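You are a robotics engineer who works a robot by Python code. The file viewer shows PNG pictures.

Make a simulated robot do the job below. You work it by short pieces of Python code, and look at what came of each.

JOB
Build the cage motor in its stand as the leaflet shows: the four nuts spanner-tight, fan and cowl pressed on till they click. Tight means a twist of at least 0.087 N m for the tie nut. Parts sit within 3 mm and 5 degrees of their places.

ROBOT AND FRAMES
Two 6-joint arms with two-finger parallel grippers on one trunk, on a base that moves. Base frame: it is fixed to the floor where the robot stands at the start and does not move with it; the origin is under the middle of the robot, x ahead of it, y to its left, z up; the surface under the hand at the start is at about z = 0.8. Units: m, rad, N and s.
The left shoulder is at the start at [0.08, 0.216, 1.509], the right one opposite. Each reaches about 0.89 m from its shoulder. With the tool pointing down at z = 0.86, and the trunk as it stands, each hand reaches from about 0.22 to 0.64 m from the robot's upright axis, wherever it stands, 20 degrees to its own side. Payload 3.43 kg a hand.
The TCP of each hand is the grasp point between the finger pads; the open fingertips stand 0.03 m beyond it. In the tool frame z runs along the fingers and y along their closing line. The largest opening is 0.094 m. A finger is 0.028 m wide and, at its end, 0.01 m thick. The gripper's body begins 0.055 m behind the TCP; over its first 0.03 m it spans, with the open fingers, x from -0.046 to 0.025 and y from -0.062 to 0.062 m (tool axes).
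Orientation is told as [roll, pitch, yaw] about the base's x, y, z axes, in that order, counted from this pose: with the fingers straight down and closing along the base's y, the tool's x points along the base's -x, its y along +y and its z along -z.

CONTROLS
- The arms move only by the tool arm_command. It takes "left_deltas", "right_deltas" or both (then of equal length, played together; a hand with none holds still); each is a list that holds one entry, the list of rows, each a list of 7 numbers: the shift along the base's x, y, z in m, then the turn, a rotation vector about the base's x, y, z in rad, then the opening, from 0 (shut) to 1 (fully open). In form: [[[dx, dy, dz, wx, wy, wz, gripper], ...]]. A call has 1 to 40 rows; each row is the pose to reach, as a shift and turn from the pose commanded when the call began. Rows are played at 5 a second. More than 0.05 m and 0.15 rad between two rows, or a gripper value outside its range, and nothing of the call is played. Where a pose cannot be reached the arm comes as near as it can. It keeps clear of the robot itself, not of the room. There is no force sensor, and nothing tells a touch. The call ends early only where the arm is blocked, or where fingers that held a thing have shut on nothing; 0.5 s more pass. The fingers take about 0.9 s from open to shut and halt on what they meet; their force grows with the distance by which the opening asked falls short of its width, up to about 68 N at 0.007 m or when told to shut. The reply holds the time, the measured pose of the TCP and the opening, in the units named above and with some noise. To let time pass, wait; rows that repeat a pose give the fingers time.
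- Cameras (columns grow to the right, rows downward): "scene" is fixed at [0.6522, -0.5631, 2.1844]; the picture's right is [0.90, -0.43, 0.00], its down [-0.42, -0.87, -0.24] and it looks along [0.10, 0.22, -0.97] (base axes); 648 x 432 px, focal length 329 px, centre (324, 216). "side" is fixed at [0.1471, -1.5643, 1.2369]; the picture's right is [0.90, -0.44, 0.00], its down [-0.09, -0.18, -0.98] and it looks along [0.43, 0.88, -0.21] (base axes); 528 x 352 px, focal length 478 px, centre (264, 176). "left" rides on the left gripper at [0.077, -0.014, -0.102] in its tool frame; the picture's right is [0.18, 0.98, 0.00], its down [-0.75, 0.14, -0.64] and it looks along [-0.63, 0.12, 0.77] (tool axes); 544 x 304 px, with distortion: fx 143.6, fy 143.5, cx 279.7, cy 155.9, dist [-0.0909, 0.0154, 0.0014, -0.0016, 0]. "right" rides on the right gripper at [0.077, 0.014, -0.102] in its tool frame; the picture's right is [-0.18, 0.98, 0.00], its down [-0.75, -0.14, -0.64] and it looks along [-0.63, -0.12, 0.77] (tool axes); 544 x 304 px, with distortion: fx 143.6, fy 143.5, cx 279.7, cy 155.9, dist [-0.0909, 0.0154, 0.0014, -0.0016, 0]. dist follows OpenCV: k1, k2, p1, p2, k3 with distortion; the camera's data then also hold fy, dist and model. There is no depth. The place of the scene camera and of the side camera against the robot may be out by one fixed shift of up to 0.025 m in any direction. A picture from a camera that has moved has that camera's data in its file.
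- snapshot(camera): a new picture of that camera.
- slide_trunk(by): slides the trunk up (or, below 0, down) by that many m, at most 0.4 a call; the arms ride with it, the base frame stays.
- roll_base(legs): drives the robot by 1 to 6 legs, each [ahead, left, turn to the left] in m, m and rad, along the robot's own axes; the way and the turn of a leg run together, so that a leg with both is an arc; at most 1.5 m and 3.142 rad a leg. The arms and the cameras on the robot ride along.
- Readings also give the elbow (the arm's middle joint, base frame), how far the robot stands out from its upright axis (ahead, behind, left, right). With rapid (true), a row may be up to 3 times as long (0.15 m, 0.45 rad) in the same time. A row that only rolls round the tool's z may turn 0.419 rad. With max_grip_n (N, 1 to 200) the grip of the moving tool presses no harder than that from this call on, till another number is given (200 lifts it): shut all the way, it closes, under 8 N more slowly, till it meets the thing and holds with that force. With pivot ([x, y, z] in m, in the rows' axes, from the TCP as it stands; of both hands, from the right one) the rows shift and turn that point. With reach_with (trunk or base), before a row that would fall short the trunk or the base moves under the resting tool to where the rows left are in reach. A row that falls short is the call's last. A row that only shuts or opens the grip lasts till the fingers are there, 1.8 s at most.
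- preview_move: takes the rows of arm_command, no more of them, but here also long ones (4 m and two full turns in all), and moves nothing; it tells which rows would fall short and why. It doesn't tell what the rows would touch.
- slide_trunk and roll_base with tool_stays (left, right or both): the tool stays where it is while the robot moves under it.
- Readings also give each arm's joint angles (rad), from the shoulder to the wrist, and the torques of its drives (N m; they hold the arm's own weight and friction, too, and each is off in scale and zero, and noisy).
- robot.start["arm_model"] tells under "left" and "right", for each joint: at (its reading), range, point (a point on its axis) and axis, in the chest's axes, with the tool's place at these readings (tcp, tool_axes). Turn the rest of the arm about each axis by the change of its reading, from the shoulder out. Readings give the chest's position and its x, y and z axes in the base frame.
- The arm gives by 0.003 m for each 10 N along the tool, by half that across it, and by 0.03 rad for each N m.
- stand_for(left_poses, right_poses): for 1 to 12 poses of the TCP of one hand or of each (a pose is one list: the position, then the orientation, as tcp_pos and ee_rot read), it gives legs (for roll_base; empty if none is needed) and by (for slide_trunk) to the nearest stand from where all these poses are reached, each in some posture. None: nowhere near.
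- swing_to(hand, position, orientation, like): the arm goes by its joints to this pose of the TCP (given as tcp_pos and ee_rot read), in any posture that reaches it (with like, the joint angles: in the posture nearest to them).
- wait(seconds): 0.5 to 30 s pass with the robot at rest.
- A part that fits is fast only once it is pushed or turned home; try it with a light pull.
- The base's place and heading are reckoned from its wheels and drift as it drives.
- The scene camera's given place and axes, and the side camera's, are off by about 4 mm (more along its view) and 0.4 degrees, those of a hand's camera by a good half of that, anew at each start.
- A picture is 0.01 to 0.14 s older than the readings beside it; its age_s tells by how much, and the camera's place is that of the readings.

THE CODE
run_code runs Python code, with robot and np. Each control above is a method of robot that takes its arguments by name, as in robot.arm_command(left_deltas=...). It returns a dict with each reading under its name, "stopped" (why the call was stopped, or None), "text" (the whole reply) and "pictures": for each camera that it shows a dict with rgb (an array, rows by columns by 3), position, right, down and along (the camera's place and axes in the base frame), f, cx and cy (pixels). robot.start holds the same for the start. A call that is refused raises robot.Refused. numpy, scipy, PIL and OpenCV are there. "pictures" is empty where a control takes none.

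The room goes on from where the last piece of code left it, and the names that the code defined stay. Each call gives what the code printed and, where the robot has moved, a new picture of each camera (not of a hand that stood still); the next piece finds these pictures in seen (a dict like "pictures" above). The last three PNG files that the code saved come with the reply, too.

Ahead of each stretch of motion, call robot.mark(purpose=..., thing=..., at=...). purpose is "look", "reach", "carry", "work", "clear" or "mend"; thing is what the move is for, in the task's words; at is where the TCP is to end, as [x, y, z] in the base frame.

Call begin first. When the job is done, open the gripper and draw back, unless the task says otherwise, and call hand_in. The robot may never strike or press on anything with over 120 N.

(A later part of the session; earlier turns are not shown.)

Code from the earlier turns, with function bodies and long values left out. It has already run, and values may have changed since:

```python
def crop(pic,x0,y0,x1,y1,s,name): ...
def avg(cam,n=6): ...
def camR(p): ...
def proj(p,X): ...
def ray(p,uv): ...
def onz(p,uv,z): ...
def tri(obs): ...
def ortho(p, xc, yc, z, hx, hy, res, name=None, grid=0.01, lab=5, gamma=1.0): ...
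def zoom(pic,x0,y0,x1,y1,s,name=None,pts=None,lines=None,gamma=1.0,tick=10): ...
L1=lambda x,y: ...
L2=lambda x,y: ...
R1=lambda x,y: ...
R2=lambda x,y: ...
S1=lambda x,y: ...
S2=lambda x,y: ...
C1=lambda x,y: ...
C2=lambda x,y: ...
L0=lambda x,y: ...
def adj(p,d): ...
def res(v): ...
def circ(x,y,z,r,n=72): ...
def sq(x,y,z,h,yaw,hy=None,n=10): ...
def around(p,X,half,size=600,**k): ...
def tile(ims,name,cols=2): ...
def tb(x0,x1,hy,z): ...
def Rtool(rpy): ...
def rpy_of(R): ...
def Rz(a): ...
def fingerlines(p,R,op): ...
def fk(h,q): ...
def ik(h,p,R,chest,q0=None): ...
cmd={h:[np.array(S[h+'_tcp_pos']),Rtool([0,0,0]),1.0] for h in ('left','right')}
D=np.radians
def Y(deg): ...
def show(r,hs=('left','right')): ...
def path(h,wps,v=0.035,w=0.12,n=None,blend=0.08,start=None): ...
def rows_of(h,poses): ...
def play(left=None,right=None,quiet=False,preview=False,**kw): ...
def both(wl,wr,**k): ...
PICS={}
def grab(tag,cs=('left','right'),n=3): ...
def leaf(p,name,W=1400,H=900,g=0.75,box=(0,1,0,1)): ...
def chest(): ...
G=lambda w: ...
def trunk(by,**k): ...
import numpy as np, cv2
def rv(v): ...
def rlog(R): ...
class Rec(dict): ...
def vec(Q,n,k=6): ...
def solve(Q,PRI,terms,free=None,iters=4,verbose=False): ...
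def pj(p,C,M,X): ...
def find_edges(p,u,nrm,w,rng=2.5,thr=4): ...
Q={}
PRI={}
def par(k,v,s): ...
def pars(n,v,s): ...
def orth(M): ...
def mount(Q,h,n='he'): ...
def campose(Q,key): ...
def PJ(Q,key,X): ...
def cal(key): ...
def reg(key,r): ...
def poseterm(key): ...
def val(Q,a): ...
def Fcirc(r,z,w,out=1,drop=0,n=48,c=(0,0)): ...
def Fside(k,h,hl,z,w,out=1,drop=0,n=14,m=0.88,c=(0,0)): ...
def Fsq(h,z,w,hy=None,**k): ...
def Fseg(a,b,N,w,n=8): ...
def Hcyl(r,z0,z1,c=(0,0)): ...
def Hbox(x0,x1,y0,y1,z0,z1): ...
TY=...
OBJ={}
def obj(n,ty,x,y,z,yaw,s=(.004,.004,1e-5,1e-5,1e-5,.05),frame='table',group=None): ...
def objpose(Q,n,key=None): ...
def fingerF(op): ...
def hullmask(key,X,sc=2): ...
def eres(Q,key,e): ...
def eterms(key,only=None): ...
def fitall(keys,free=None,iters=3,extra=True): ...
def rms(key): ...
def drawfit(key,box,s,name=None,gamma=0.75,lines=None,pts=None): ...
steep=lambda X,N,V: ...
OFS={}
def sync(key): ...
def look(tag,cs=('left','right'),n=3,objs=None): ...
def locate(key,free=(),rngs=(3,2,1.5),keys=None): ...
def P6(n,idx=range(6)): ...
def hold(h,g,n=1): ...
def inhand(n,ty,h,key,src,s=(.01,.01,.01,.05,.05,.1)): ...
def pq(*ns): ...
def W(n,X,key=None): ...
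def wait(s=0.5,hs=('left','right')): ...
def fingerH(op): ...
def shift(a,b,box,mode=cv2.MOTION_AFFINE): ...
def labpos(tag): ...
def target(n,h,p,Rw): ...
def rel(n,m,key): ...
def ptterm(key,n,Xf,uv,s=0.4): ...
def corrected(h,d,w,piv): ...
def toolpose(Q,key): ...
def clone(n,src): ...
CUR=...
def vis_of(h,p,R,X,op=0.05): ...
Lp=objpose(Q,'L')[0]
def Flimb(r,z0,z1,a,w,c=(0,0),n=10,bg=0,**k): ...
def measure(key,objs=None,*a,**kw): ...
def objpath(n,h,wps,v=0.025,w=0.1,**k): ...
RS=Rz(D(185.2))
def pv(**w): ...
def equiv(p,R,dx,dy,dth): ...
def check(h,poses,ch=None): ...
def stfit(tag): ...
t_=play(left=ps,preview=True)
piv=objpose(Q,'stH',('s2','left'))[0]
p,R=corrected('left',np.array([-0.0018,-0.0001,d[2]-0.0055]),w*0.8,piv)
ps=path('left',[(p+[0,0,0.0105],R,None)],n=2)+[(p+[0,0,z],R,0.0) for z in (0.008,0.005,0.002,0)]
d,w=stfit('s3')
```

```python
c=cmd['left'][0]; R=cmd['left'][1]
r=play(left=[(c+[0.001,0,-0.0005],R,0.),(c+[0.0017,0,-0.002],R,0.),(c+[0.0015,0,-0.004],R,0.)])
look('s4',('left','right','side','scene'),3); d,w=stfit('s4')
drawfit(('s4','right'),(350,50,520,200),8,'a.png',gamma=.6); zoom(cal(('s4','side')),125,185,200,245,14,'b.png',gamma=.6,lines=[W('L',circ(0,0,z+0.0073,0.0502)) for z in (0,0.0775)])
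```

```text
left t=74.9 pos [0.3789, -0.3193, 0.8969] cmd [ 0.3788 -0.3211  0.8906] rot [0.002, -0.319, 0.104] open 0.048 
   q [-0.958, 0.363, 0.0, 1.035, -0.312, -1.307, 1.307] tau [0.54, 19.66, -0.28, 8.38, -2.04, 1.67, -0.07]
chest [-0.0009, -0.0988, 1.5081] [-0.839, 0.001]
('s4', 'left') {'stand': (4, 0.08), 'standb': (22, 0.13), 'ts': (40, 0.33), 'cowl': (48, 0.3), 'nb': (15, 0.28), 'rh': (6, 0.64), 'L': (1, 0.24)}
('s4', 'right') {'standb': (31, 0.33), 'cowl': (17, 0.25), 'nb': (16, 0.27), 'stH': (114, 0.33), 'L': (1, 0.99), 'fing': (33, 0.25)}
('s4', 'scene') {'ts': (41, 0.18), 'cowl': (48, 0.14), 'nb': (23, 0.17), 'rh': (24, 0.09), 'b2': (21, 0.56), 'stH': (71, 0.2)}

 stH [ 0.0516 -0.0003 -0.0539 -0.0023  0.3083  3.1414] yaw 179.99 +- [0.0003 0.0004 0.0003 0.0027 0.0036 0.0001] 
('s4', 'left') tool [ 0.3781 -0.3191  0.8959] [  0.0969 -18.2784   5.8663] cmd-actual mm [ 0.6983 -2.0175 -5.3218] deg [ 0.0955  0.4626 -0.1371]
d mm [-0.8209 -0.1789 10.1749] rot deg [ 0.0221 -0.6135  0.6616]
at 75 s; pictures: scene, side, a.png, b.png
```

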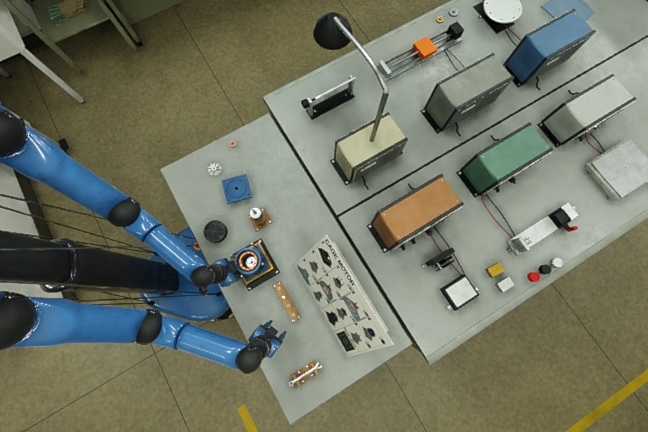

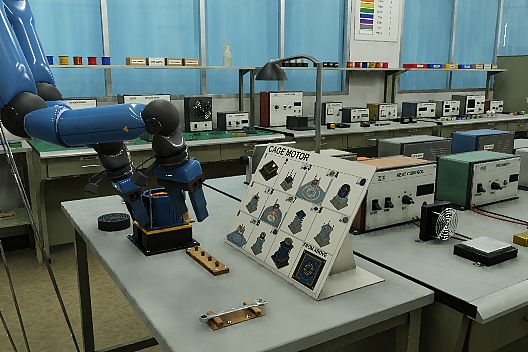

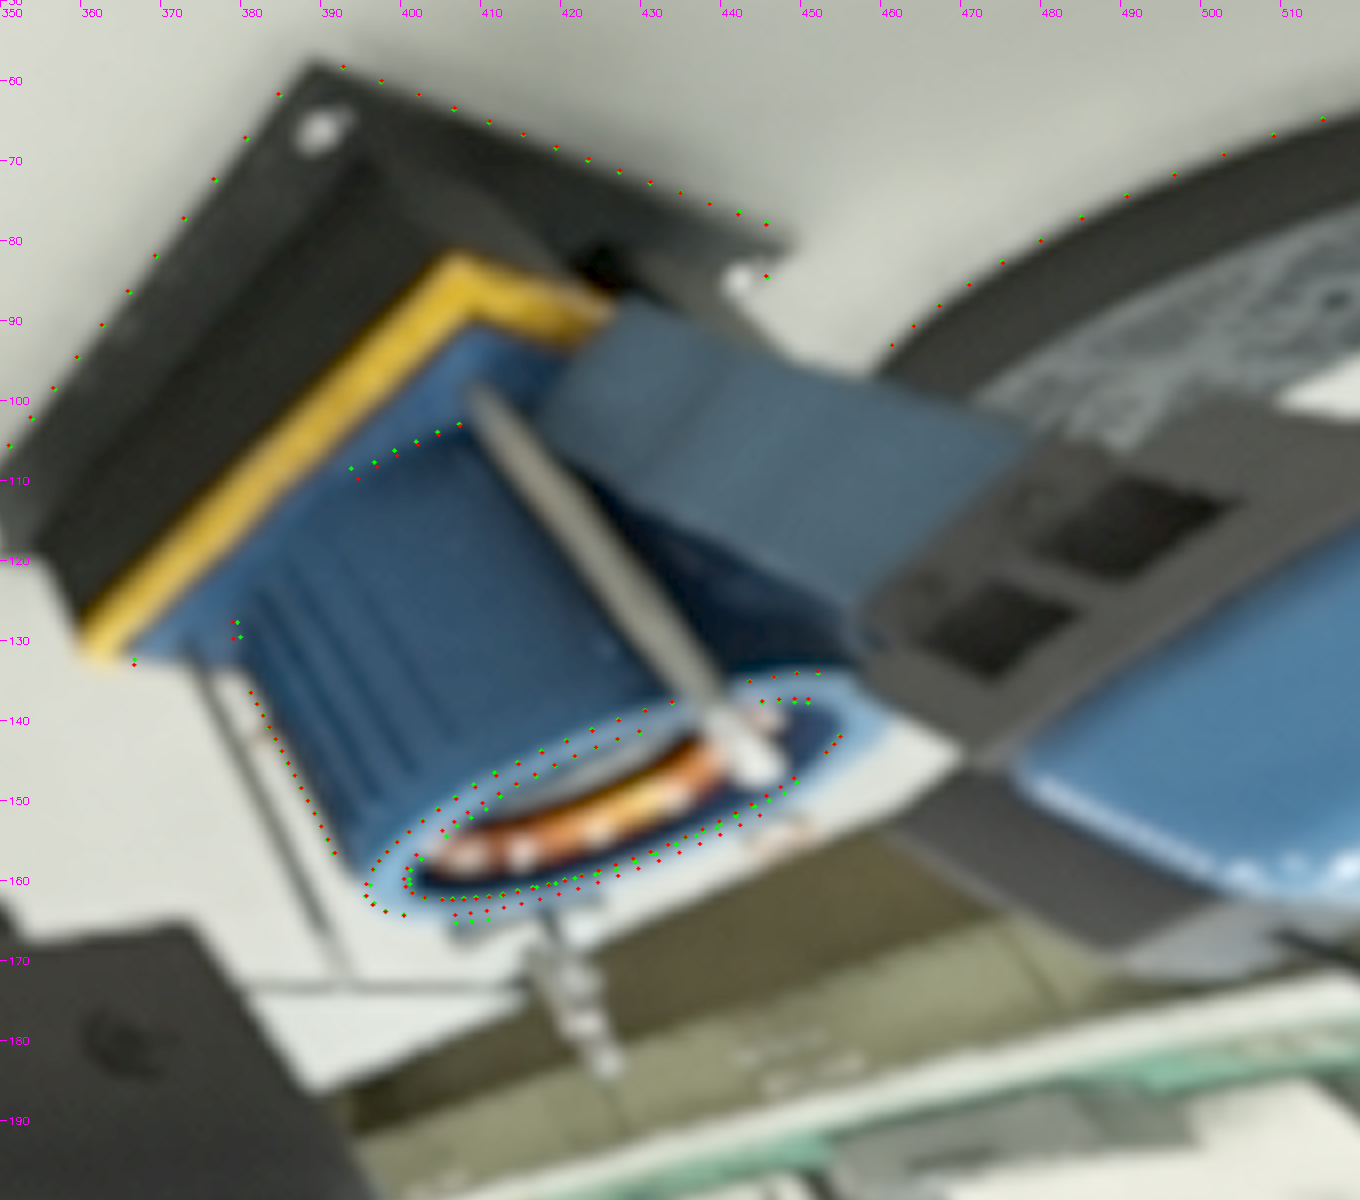

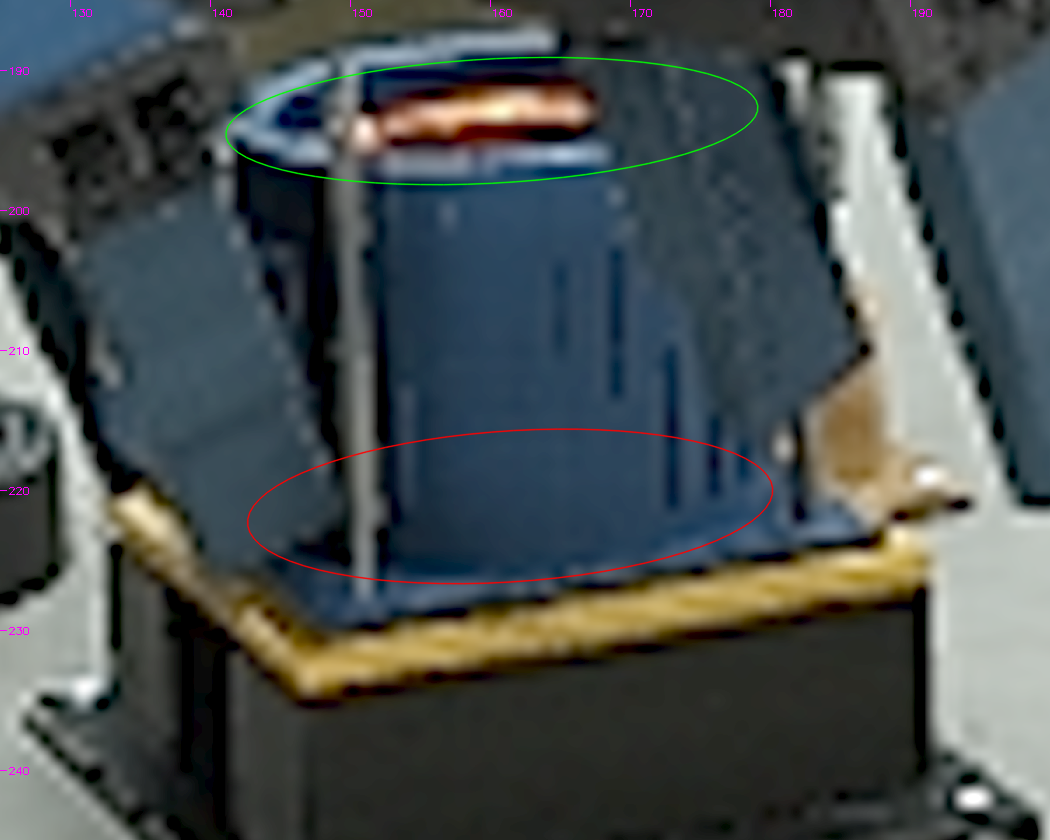

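```python
robot.mark(purpose='clear',thing='stator',at=[0.36,-0.32,1.0])
c=cmd['left'][0]
r=play(left=[(c+[-0.0015,0,0.001],R,G(0.054))]*2+[(c+[-0.003,0,0.005],R,G(0.054)),(c+[-0.005,0,0.009],R,G(0.054))])
obj('S','stator',0,0,0.009,180.5,s=(.002,.002,.004,.03,.03,1e-5),frame='L'); OBJ['S']['layer']=3
CUR=[n for n in CUR if n not in('stH','B1')]+['S']
look('s5',('left','right','side','scene'),3)
PICS['s5','right']['skip']=[('L',2),('L',3)]; PICS['s5','scene']['skip']=['L','stand','standb']
locate(None,P6('S'),keys=[('s5','right'),('s5','scene')],rngs=(2.5,1.5)); pq('S')
drawfit(('s5','right'),(350,50,520,200),8,'a.png',gamma=.6); zoom(cal(('s5','side')),125,185,200,245,14,'b.png',gamma=.6,lines=[W('L',circ(0,0,z+0.0073,0.0502)) for z in (0,0.0775)])
Ls=[W('ts',sq(0,0,z,0.056,0)) for z in (0.0185,0.0105)]
tile([zoom(cal(('g1','left')),90,0,190,110,7,lines=Ls,gamma=.6),zoom(cal(('g5','left')),70,40,170,150,7,lines=Ls,gamma=.6)],'c.png')
```

```text
left t=76.9 pos [0.375, -0.3197, 0.8981] cmd [ 0.3738 -0.3211  0.8996] rot [0.007, -0.311, 0.093] open 0.0542 
   q [-0.962, 0.356, 0.0, 1.058, -0.304, -1.325, 1.295] tau [0.96, 13.37, -0.5, 5.99, -0.69, 0.22, 0.1]
chest [-0.0008, -0.0992, 1.5079] [-0.839, 0.001]
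('s5', 'right') {'standb': (31, 0.3), 'cowl': (19, 0.25), 'nb': (16, 0.26), 'L': (1, 0.91), 'S': (132, 0.5), 'fing': (33, 0.25)}
('s5', 'scene') {'ts': (41, 0.18), 'cowl': (48, 0.14), 'nb': (23, 0.18), 'rh': (24, 0.08), 'b2': (21, 0.6), 'S': (80, 0.21)}

 S [-0.001  -0.0007  0.0092 -0.0108  0.0097  3.1503] yaw 180.50 +- [0.0003 0.0004 0.0003 0.003  0.0035 0.    ]
at 77 s; pictures: scene, left, side, a.png, b.png, c.png
```

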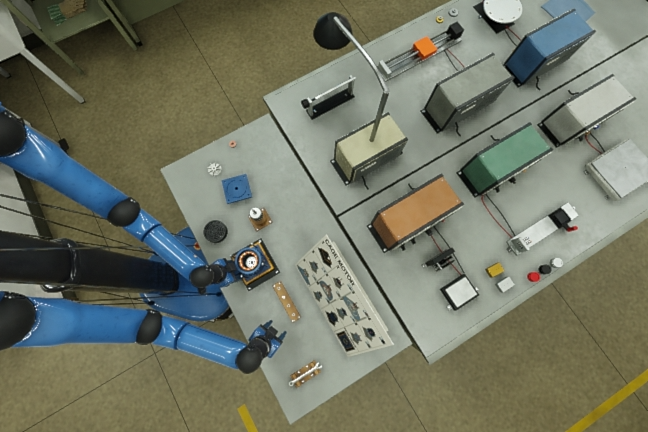

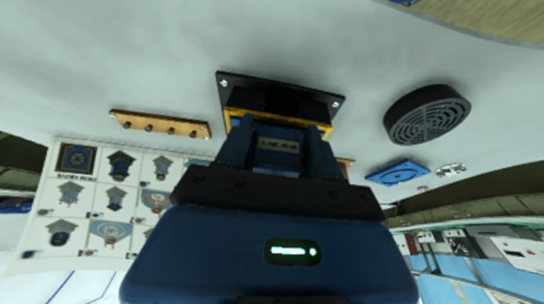

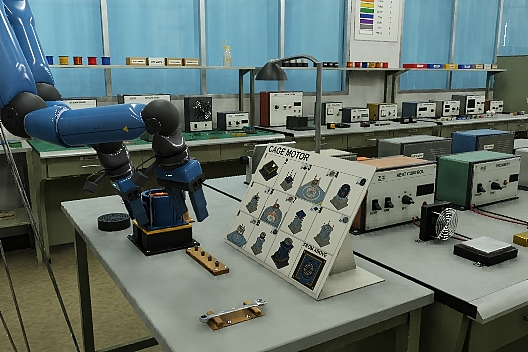

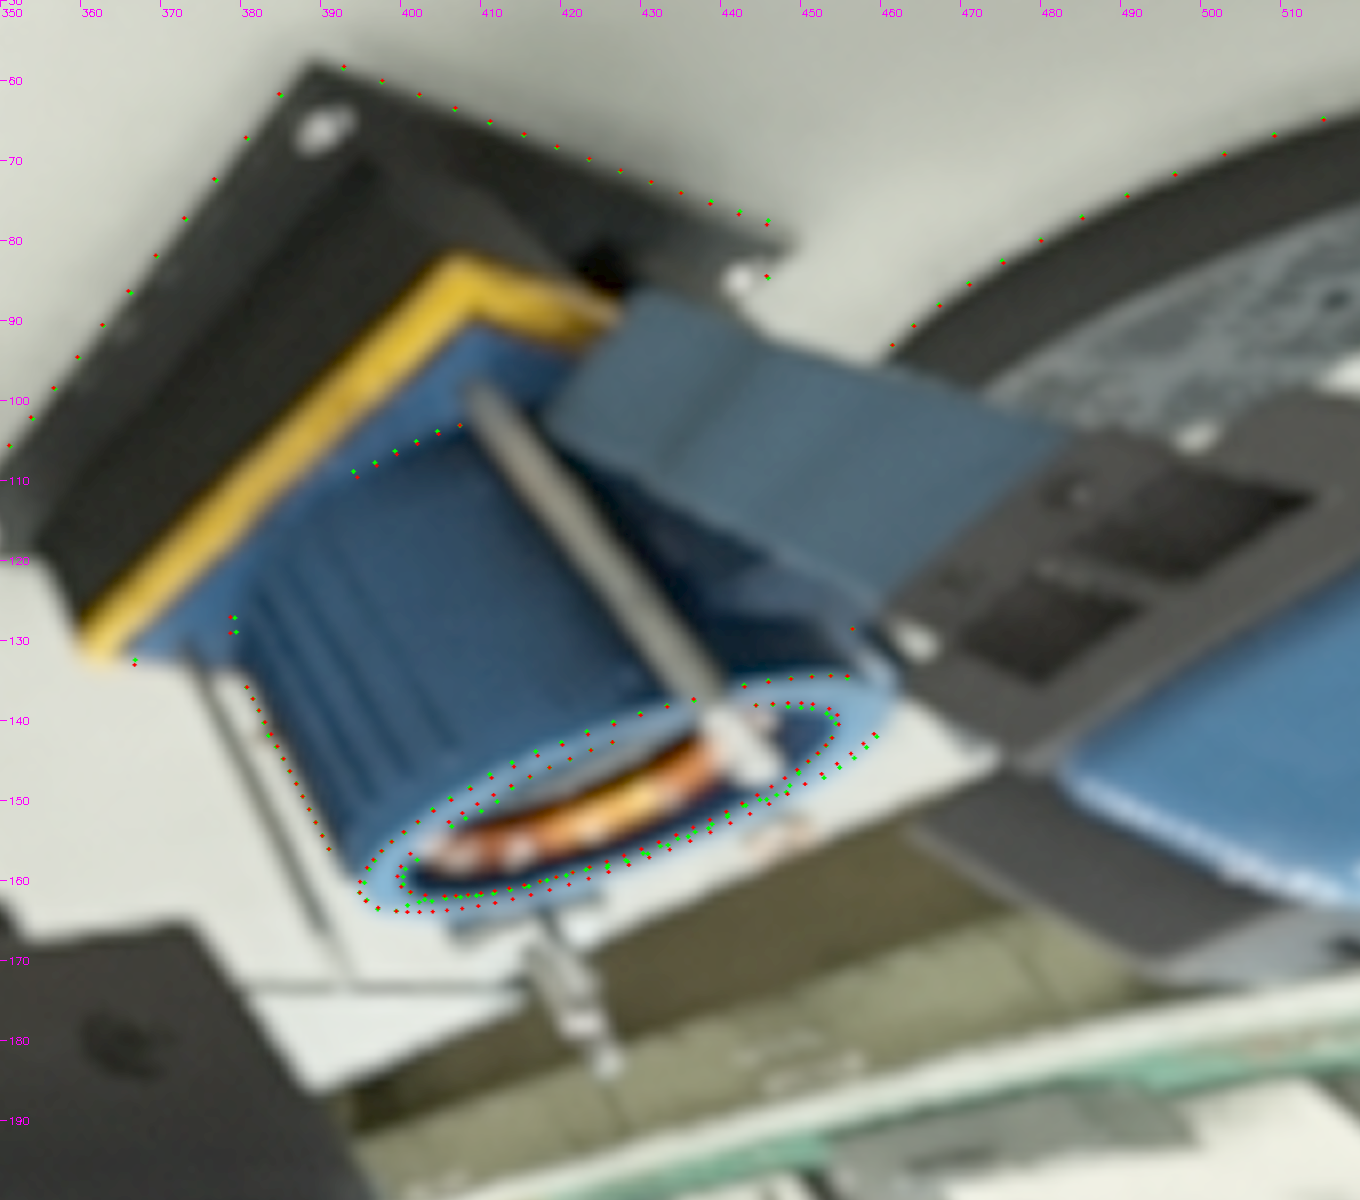

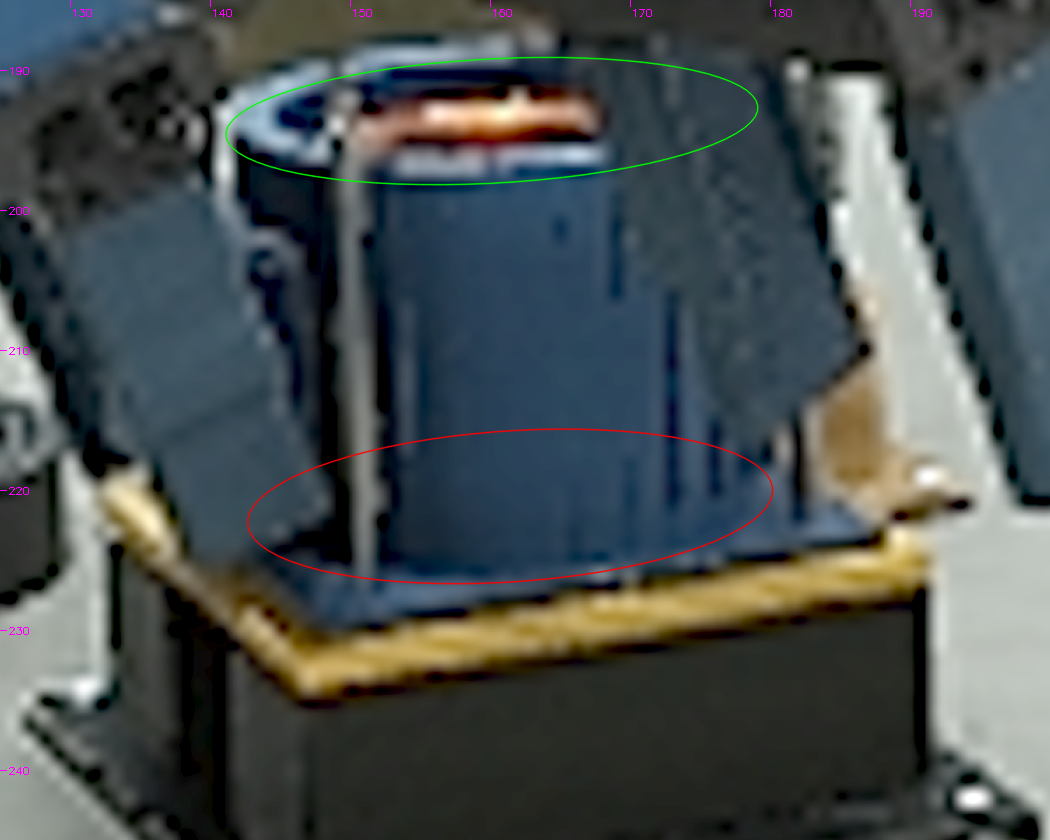

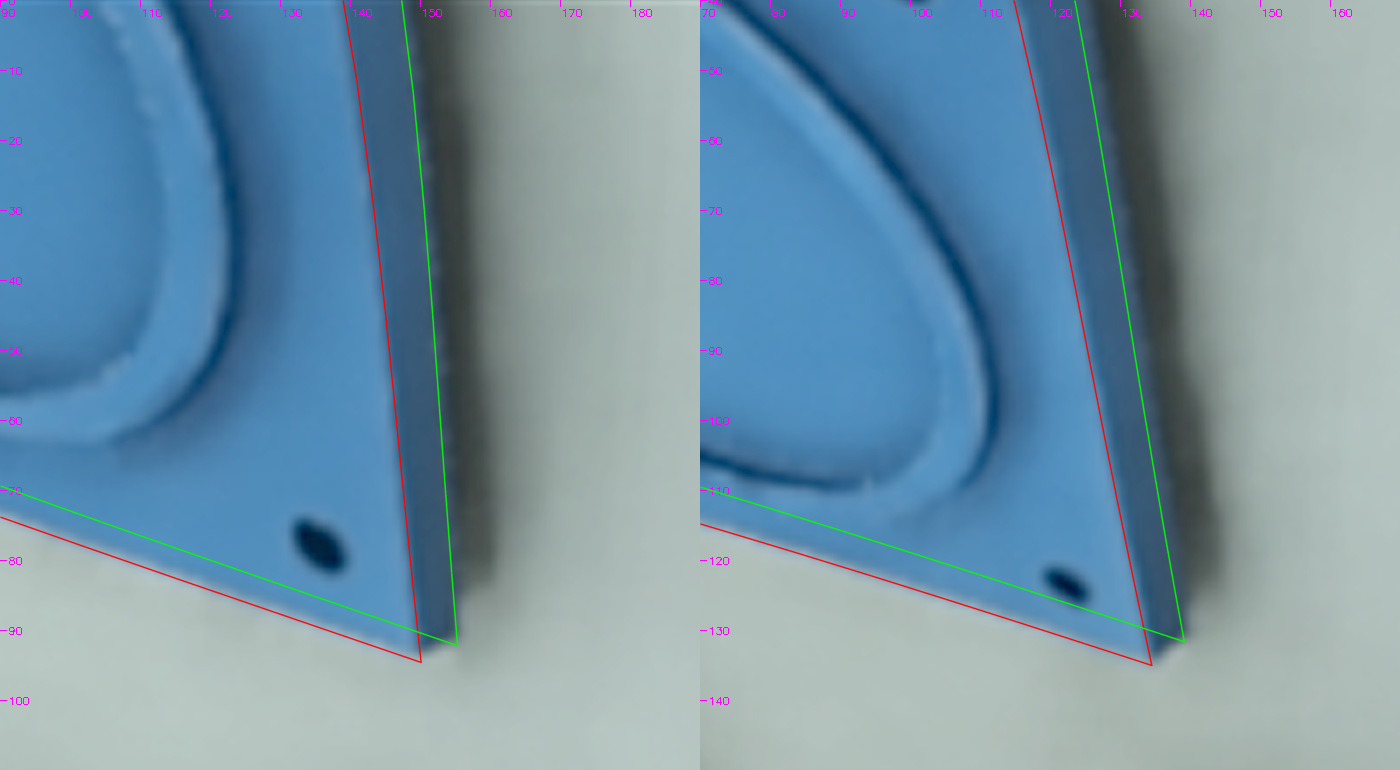

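```python
rot_xy=np.array([0.539,-0.1435]); OFS['left']=np.array([-0.001,-0.001,0.002])
robot.mark(purpose='reach',thing='rotor',at=[0.539,-0.1435,0.953])
c=cmd['left'][0]; R=cmd['left'][1]
ps=path('left',[(c+[-0.014,-0.001,0.06],None,None),(c+[-0.005,0.012,0.135],Rtool([0,D(-10),D(2)]),None),([0.52,-0.165,1.04],Y(-15),G(0.04)),(np.r_[rot_xy,1.005]+OFS['left'],Y(-18),G(0.034))],v=0.033)
check('left',ps); t_=play(left=ps,preview=True); assert 'every row' in t_['text']
r=play(left=ps)
look('t1',('left','right','side','scene'),3)
for k_,v_ in dict(rc=0.024,rsh=0.006,rst=0.005,rtz=0.1585,rez=0.1115,rer=0.022).items(): par(k_,v_,0.001)
TY['rotor']=dict(F=[],limbs=[dict(r='rc',z0=0.069,z1=0.103,w=None,n=14),dict(r='rsh',z0=0.119,z1=0.140,w=None,n=10),dict(r='rst',z0=0.147,z1=0.156,w=None,n=4)],H=[Hcyl(.024,.06,.112),Hcyl(.006,0.0,.16)],selfH=[])
obj('rotor','rotor',0.5382,-0.1426,0,0,s=(.002,.002,1e-5,.02,.02,1e-5)); OBJ['rotor']['layer']=1
ks=[('r3','right'),('r3','left'),('g1','left'),('g5','left'),('r0','right'),('s','right'),('b3','right'),('p3','right'),('r1','right')]
locate(None,P6('rotor')+['rc','rsh','rst']+['bias_rotor_l%d_h'%i for i in range(3)],keys=ks,rngs=(2.5,1.5)); pq('rotor','rc','rsh','rst')
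Ls=[W('rotor',circ(0,0,z,r_)) for z,r_ in [(0.1585,0.005),(0.143,0.006),(0.1115,0.022),(0.106,0.024),(0.066,0.024)]]
tile([drawfit(('g1','left'),(10,130,210,304),4,lines=Ls),drawfit(('b3','right'),(340,110,490,280),4,lines=Ls)],'a.png')
k=('t1','left'); locate(k); sync(k); drawfit(k,(60,0,380,190),4,'b.png',lines=Ls)
```

```text
left rows 14 max err 0.0 min margin 0.136 at 10 min elbow 1.11 last q [-0.3504  0.3708  0.      1.4043  0.     -1.7752  0.2135]
every row is in reach
left t=80.3 pos [0.5397, -0.142, 1.0063] cmd [ 0.538  -0.1445  1.007 ] rot [-0.005, 0.004, -0.316] open 0.0353 
   q [-0.34, 0.38, 0.0, 1.391, 0.005, -1.775, 0.202] tau [0.58, 14.09, -0.58, 6.59, -0.35, 0.06, 0.09]
chest [0.0, -0.0998, 1.508] [-0.839, 0.001]
('r3', 'right') {'ls': (199, 0.16), 'ts': (32, 0.21), 'stator': (87, 0.22), 'rh': (12, 0.23), 'rotor': (11, 0.48), 'b2': (53, 0.82), 'fing': (10, 0.2)}
('r3', 'left') {'stand': (15, 0.17), 'standb': (7, 0.19), 'ls': (21, 0.17), 'ts': (45, 0.11), 'stator': (141, 0.32), 'cowl': (48, 0.32), 'rh': (14, 0.43), 'rotor': (27, 0.47), 'fing': (18, 0.23)}
('g1', 'left') {'stand': (3, 0.32), 'standb': (7, 0.21), 'ts': (19, 0.18), 'cowl': (19, 0.3), 'rh': (15, 0.69), 'rotor': (40, 0.25), 'stg2': (30, 1.01), 'fing': (17, 0.28)}
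('g5', 'left') {'stand': (7, 0.11), 'standb': (7, 0.18), 'ts': (42, 0.25), 'cowl': (20, 0.76), 'rh': (11, 1.23), 'rotor': (38, 0.23), 'stator2': (10, 1.35), 'fing': (14, 0.47)}
('r0', 'right') {'stand': (47, 0.13), 'standb': (22, 0.11), 'ts': (27, 0.29), 'stator': (152, 0.45), 'cowl': (18, 0.24), 'nb': (16, 0.2), 'rh': (14, 0.7), 'rotor': (56, 0.29), 'b1': (48, 0.84), 'fing': (29, 0.16)}
('s', 'right') {'stand': (44, 0.12), 'standb': (30, 0.12), 'ts': (57, 0.23), 'stator': (89, 0.54), 'cowl': (36, 0.17), 'nb': (8, 0.13), 'rh': (17, 0.77), 'rotor': (46, 0.46), 'b1': (41, 0.96), 'fing': (10, 0.13)}
('b3', 'right') {'standb': (25, 0.17), 'ts': (52, 0.22), 'cowl': (21, 0.17), 'nb': (14, 0.22), 'rh': (14, 0.32), 'rotor': (39, 0.25), 'L': (102, 0.23), 'b1H': (62, 0.23)}
('p3', 'right') {'standb': (23, 0.41), 'ts': (50, 0.16), 'cowl': (20, 0.2), 'nb': (10, 0.28), 'rh': (8, 0.35), 'rotor': (27, 0.28), 'b1': (71, 0.48), 'lsH2': (122, 0.26)}
('r1', 'right') {'stand': (39, 0.1), 'standb': (13, 0.28), 'ls': (129, 0.26), 'ts': (63, 0.15), 'cowl': (22, 0.21), 'nb': (27, 0.24), 'rh': (20, 0.23), 'rotor': (32, 0.33), 'b1': (42, 0.35), 'b2': (26, 0.57), 'fing': (27, 0.18)}

 rotor [ 0.5379 -0.1423 -0.      0.0038  0.004  -0.    ] yaw -0.00 +- [0.0004 0.0006 0.     0.0054 0.0038 0.    ] rc 0.0242 +-0.0003; rsh 0.0057 +-0.0002; rst 0.0043 +-0.0002; 
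('t1', 'left') {'stand': (14, 0.08), 'standb': (24, 0.32), 'ts': (77, 0.18), 'nb': (6, 0.04), 'rh': (19, 0.39), 'rotor': (23, 0.66), 'b2': (57, 0.61), 'L': (20, 0.23), 'S': (150, 0.66)}
('t1', 'left') tool [ 0.5389 -0.1416  1.0052] [ -0.2752   0.2143 -18.2592] cmd-actual mm [-0.9279 -2.9008  1.7605] deg [ 0.1949 -0.2893  0.2587]
at 80 s; pictures: scene, left, side, a.png, b.png
```

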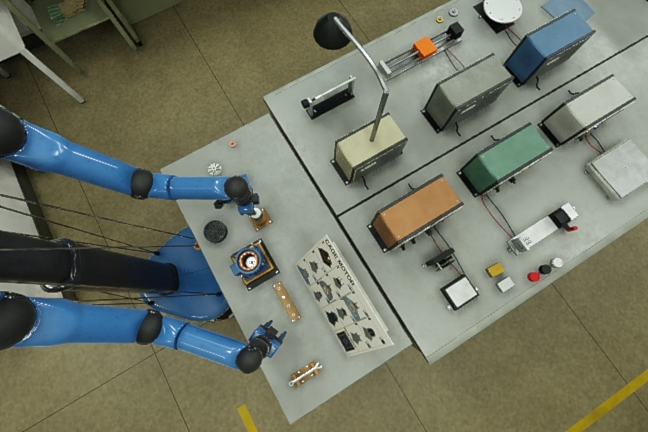

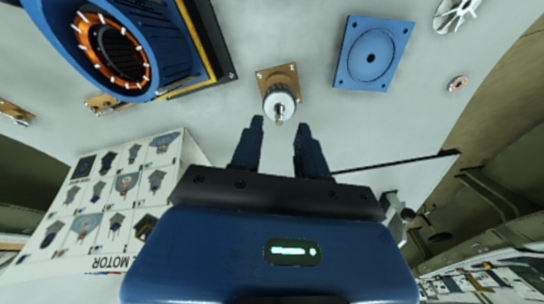

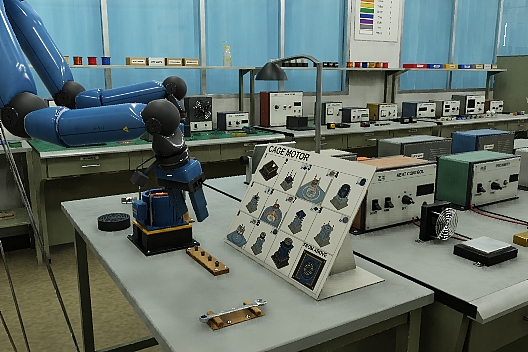

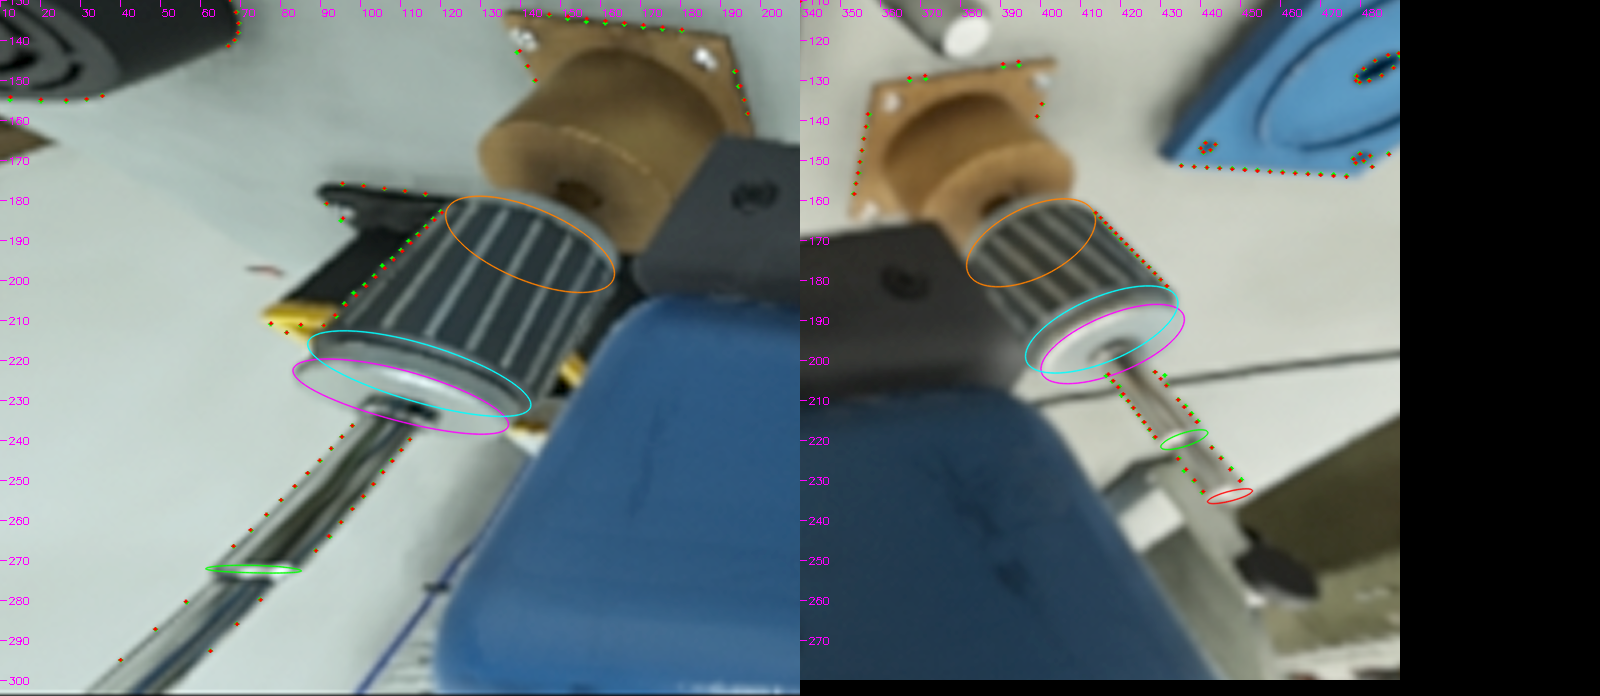

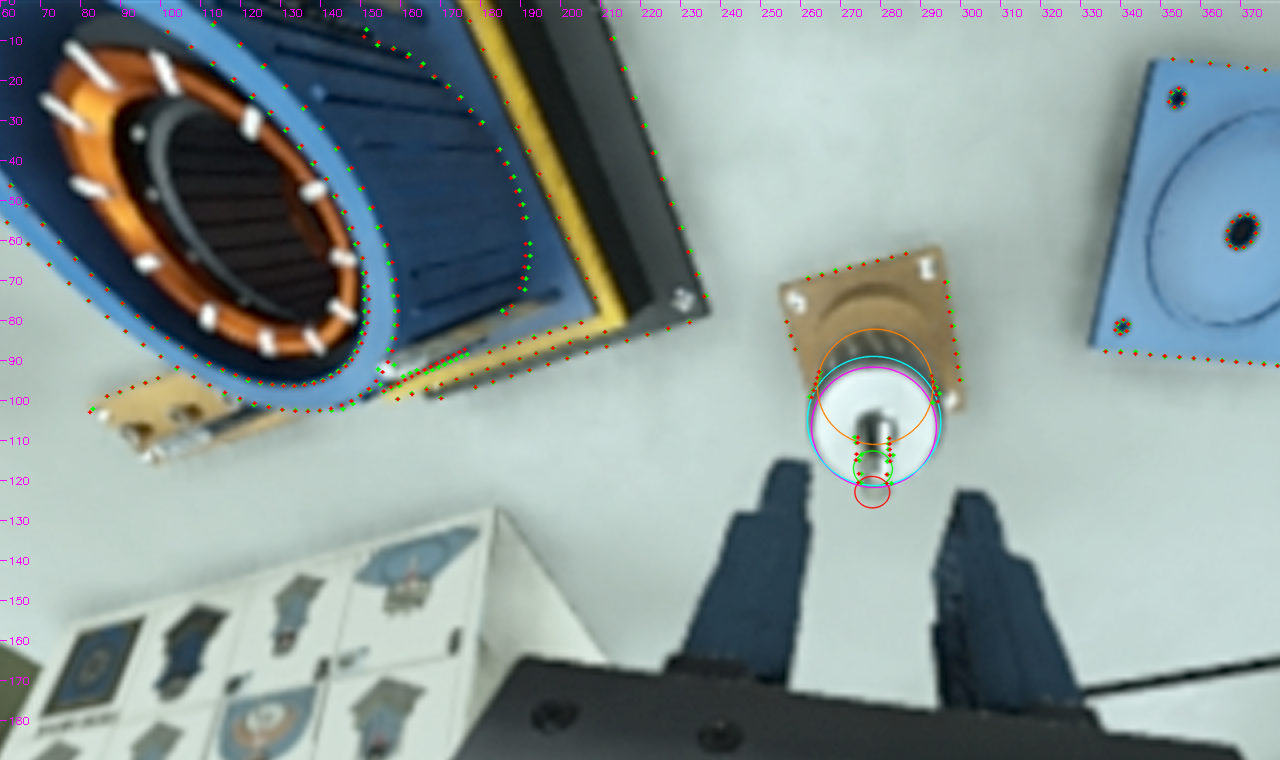

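```python
for c in ('scene',): PICS['t1',c]['skip']=['L','stand','standb','rotor']
PICS['t1','right']['skip']=[('L',2),('L',3),'rotor']; PICS['t1','left']['skip']=['L','rotor']
locate(None,P6('S'),keys=[('t1','left'),('t1','right'),('t1','scene')],rngs=(2,1.5)); pq('S'); sync(('t1','left'))
p=W('rotor',[0,0,0.1526])+OFS['left']
ps=path('left',[(p+[0,0,0.035],None,None),(p,None,G(0.028))],v=0.014)
r=play(left=ps+[(p,ps[-1][1],G(0.006))])
look('t2',('left','right','side'),3); k=('t2','left'); PICS[k]['skip']=['L','rotor']; locate(k); sync(k)
inhand('roH','rotor','left',k,'rotor',s=(.002,.001,1e-5,.005,.015,1e-5)); pq('roH')
assert 0.008<r['left_opening']<0.0135
robot.mark(purpose='carry',thing='rotor',at=[0.444,-0.312,0.965])
CUR=[n for n in CUR if n!='rotor']+['roH']
c=cmd['left'][0]
ps=[(c+[0,0,z],cmd['left'][1],cmd['left'][2]) for z in (0.004,0.012,0.024,0.038,0.054,0.072,0.092,0.11,0.12)]
check('left',ps); r=play(left=ps)
look('t3',('left','right','side','scene'),3)
k=('t3','right'); Ls=[W('roH',circ(0,0,z,r_),k) for z,r_ in [(0.0,0.006),(0.01,0.006),(0.1115,0.022),(0.106,0.024),(0.066,0.024)]]
zoom(cal(k),380,130,480,250,9,'a.png',lines=Ls,gamma=.7); zoom(cal(('t3','left')),220,70,340,180,9,'b.png',lines=Ls,gamma=.7)
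```

```text
('t1', 'left') {'stand': (14, 0.11), 'standb': (24, 0.21), 'ts': (77, 0.15), 'nb': (6, 0.17), 'rh': (19, 0.29), 'b2': (56, 0.61), 'S': (150, 0.33)}
('t1', 'right') {'standb': (31, 0.31), 'cowl': (32, 0.15), 'nb': (16, 0.29), 'L': (1, 0.7), 'S': (140, 0.4), 'fing': (33, 0.24)}
('t1', 'scene') {'cowl': (48, 0.13), 'nb': (23, 0.13), 'rh': (24, 0.08), 'b2': (21, 0.63), 'S': (90, 0.27)}

 S [-0.0003 -0.0003  0.01    0.0028  0.0011  3.1503] yaw 180.50 +- [0.0002 0.0002 0.0002 0.0017 0.0021 0.    ] 
('t1', 'left') tool [ 0.539  -0.1422  1.0057] [ -0.247    0.252  -18.2322] cmd-actual mm [-1.0263 -2.2701  1.3189] deg [ 0.1564 -0.3163  0.2316]
left t=83.1 pos [0.5394, -0.1424, 0.9546] cmd [ 0.5375 -0.1452  0.9544] rot [-0.002, 0.004, -0.315] open 0.0112 
   q [-0.342, 0.377, 0.0, 1.23, 0.003, -1.609, 0.202] tau [0.77, 14.68, -0.33, 6.07, -0.24, 0.23, 0.13]
chest [-0.0002, -0.0997, 1.508] [-0.839, 0.001]
('t2', 'left') {'stand': (14, 0.15), 'standb': (15, 0.23), 'ts': (78, 0.14), 'nb': (1, 0.47), 'rh': (20, 0.26), 'b2': (62, 0.49), 'S': (103, 0.52)}
('t2', 'left') tool [ 0.5388 -0.1429  0.9532] [ -0.129    0.0544 -18.2036] cmd-actual mm [-1.3173 -2.3113  1.1458] deg [ 0.1057 -0.0918  0.2036]

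 roH [-0.0009  0.0006 -0.1528  0.0046  0.004   0.3177] yaw 18.20 +- [0 0 0 0 0 0] 
left rows 9 max err 0.0 min margin 0.037 at 8 min elbow 1.26 last q [-0.3523  0.4062  0.      1.5638  0.     -1.9702  0.2153]
left t=85.4 pos [0.5404, -0.1444, 1.0736] cmd [ 0.5375 -0.1452  1.0744] rot [-0.002, 0.004, -0.315] open 0.0112 
   q [-0.346, 0.414, 0.0, 1.555, 0.003, -1.969, 0.208] tau [1.84, 18.78, -0.35, 8.39, -0.33, 0.23, 0.0]
chest [0.0018, -0.1, 1.508] [-0.839, 0.001]
at 85 s; pictures: scene, left, side, a.png, b.png
```

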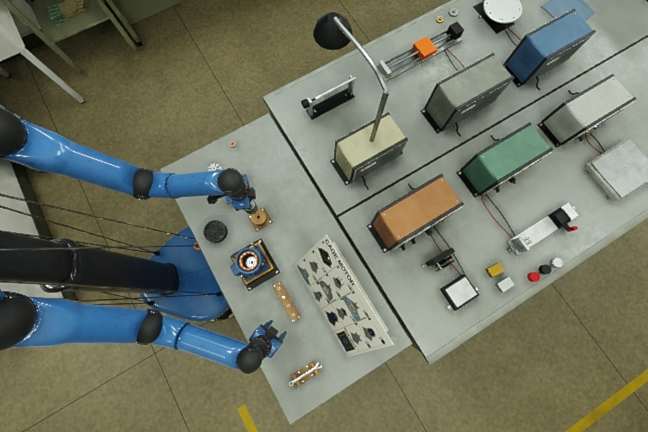

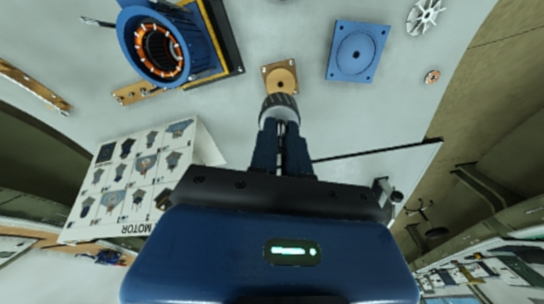

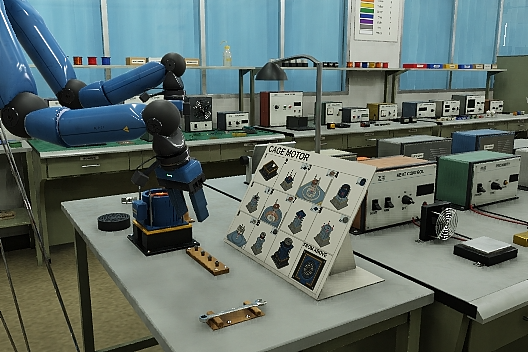

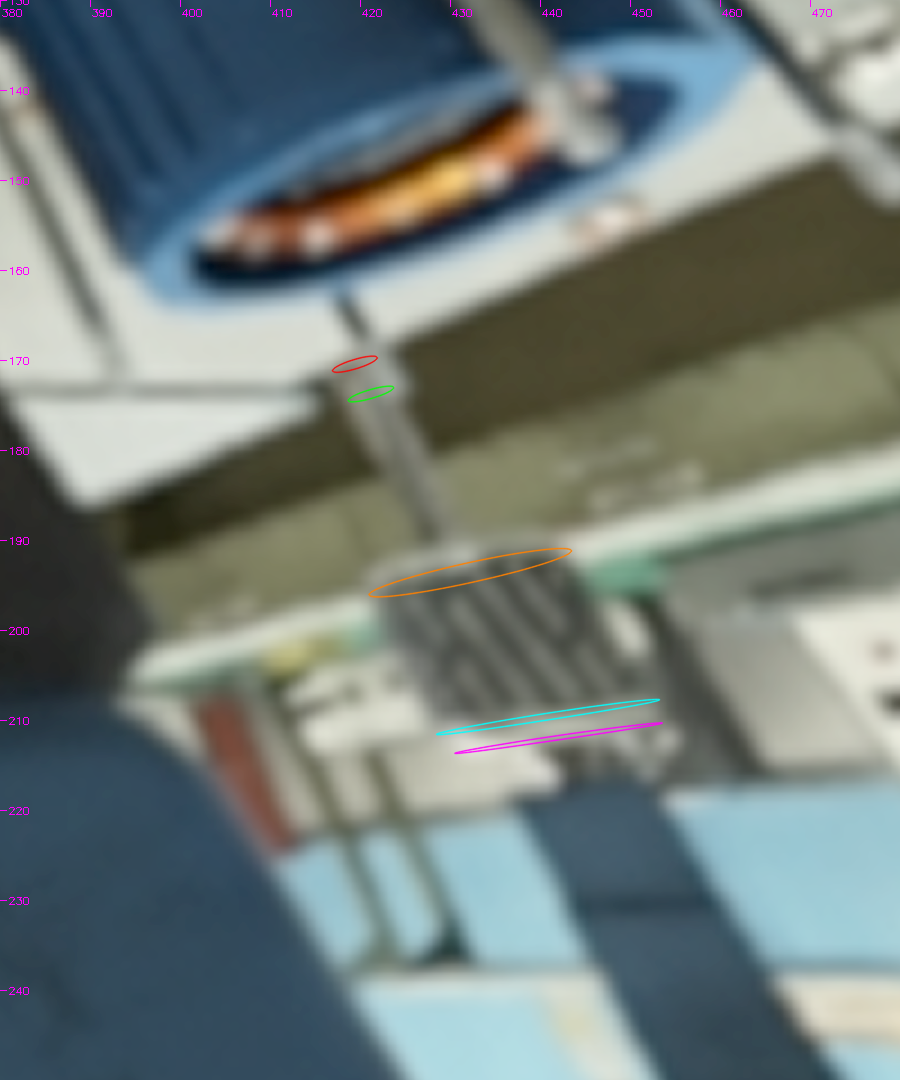

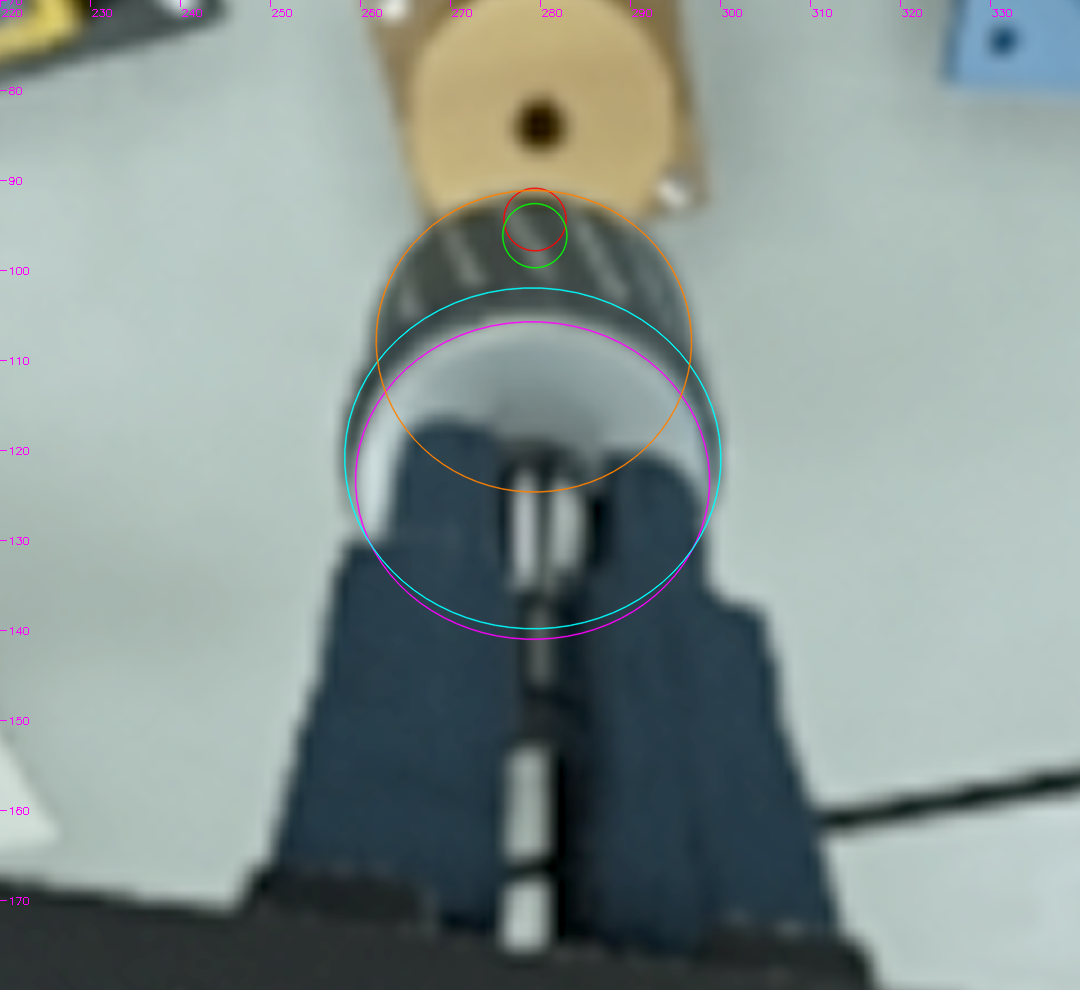

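```python
Q['roH1']=0; Q['roH3']=0; PRI['roH1']=(0,0.001); PRI['roH3']=(0,0.005)
OFS['left']=np.array([-0.002,-0.001,0.002])
p=np.r_[Lp[:2],1.101]+OFS['left']+[0.0009,0,0]
ps=path('left',[([0.528,-0.295,1.11],None,None),(p,None,None)],v=0.026)
check('left',ps); t_=play(left=ps,preview=True); assert 'every row' in t_['text']
r=play(left=ps)
look('t4',('left','right','side','scene'),5)
k=('t4','right'); Ls=[W('roH',circ(0,0,z,r_),k) for z,r_ in [(0.0,0.006),(0.01,0.006),(0.1115,0.022),(0.106,0.024),(0.066,0.024)]]
zoom(cal(k),390,130,520,280,8,'a.png',lines=Ls,gamma=.7); zoom(cal(('t4','left')),220,30,340,160,9,'b.png',gamma=.7)
```

```text
left rows 12 max err 0.0 min margin 0.03 at 11 min elbow 1.26 last q [-0.7284  0.5405  0.      1.4364  0.0001 -1.9769  0.5914]
every row is in reach
left t=88.2 pos [0.4452, -0.312, 1.1018] cmd [ 0.4433 -0.3134  1.103 ] rot [-0.002, 0.004, -0.315] open 0.0112 
   q [-0.719, 0.541, 0.0, 1.438, 0.003, -1.977, 0.581] tau [1.15, 21.29, -0.46, 8.05, -0.22, 0.21, 0.05]
chest [0.0015, -0.1002, 1.508] [-0.839, 0.001]
at 88 s; pictures: scene, left, side, a.png, b.png
```

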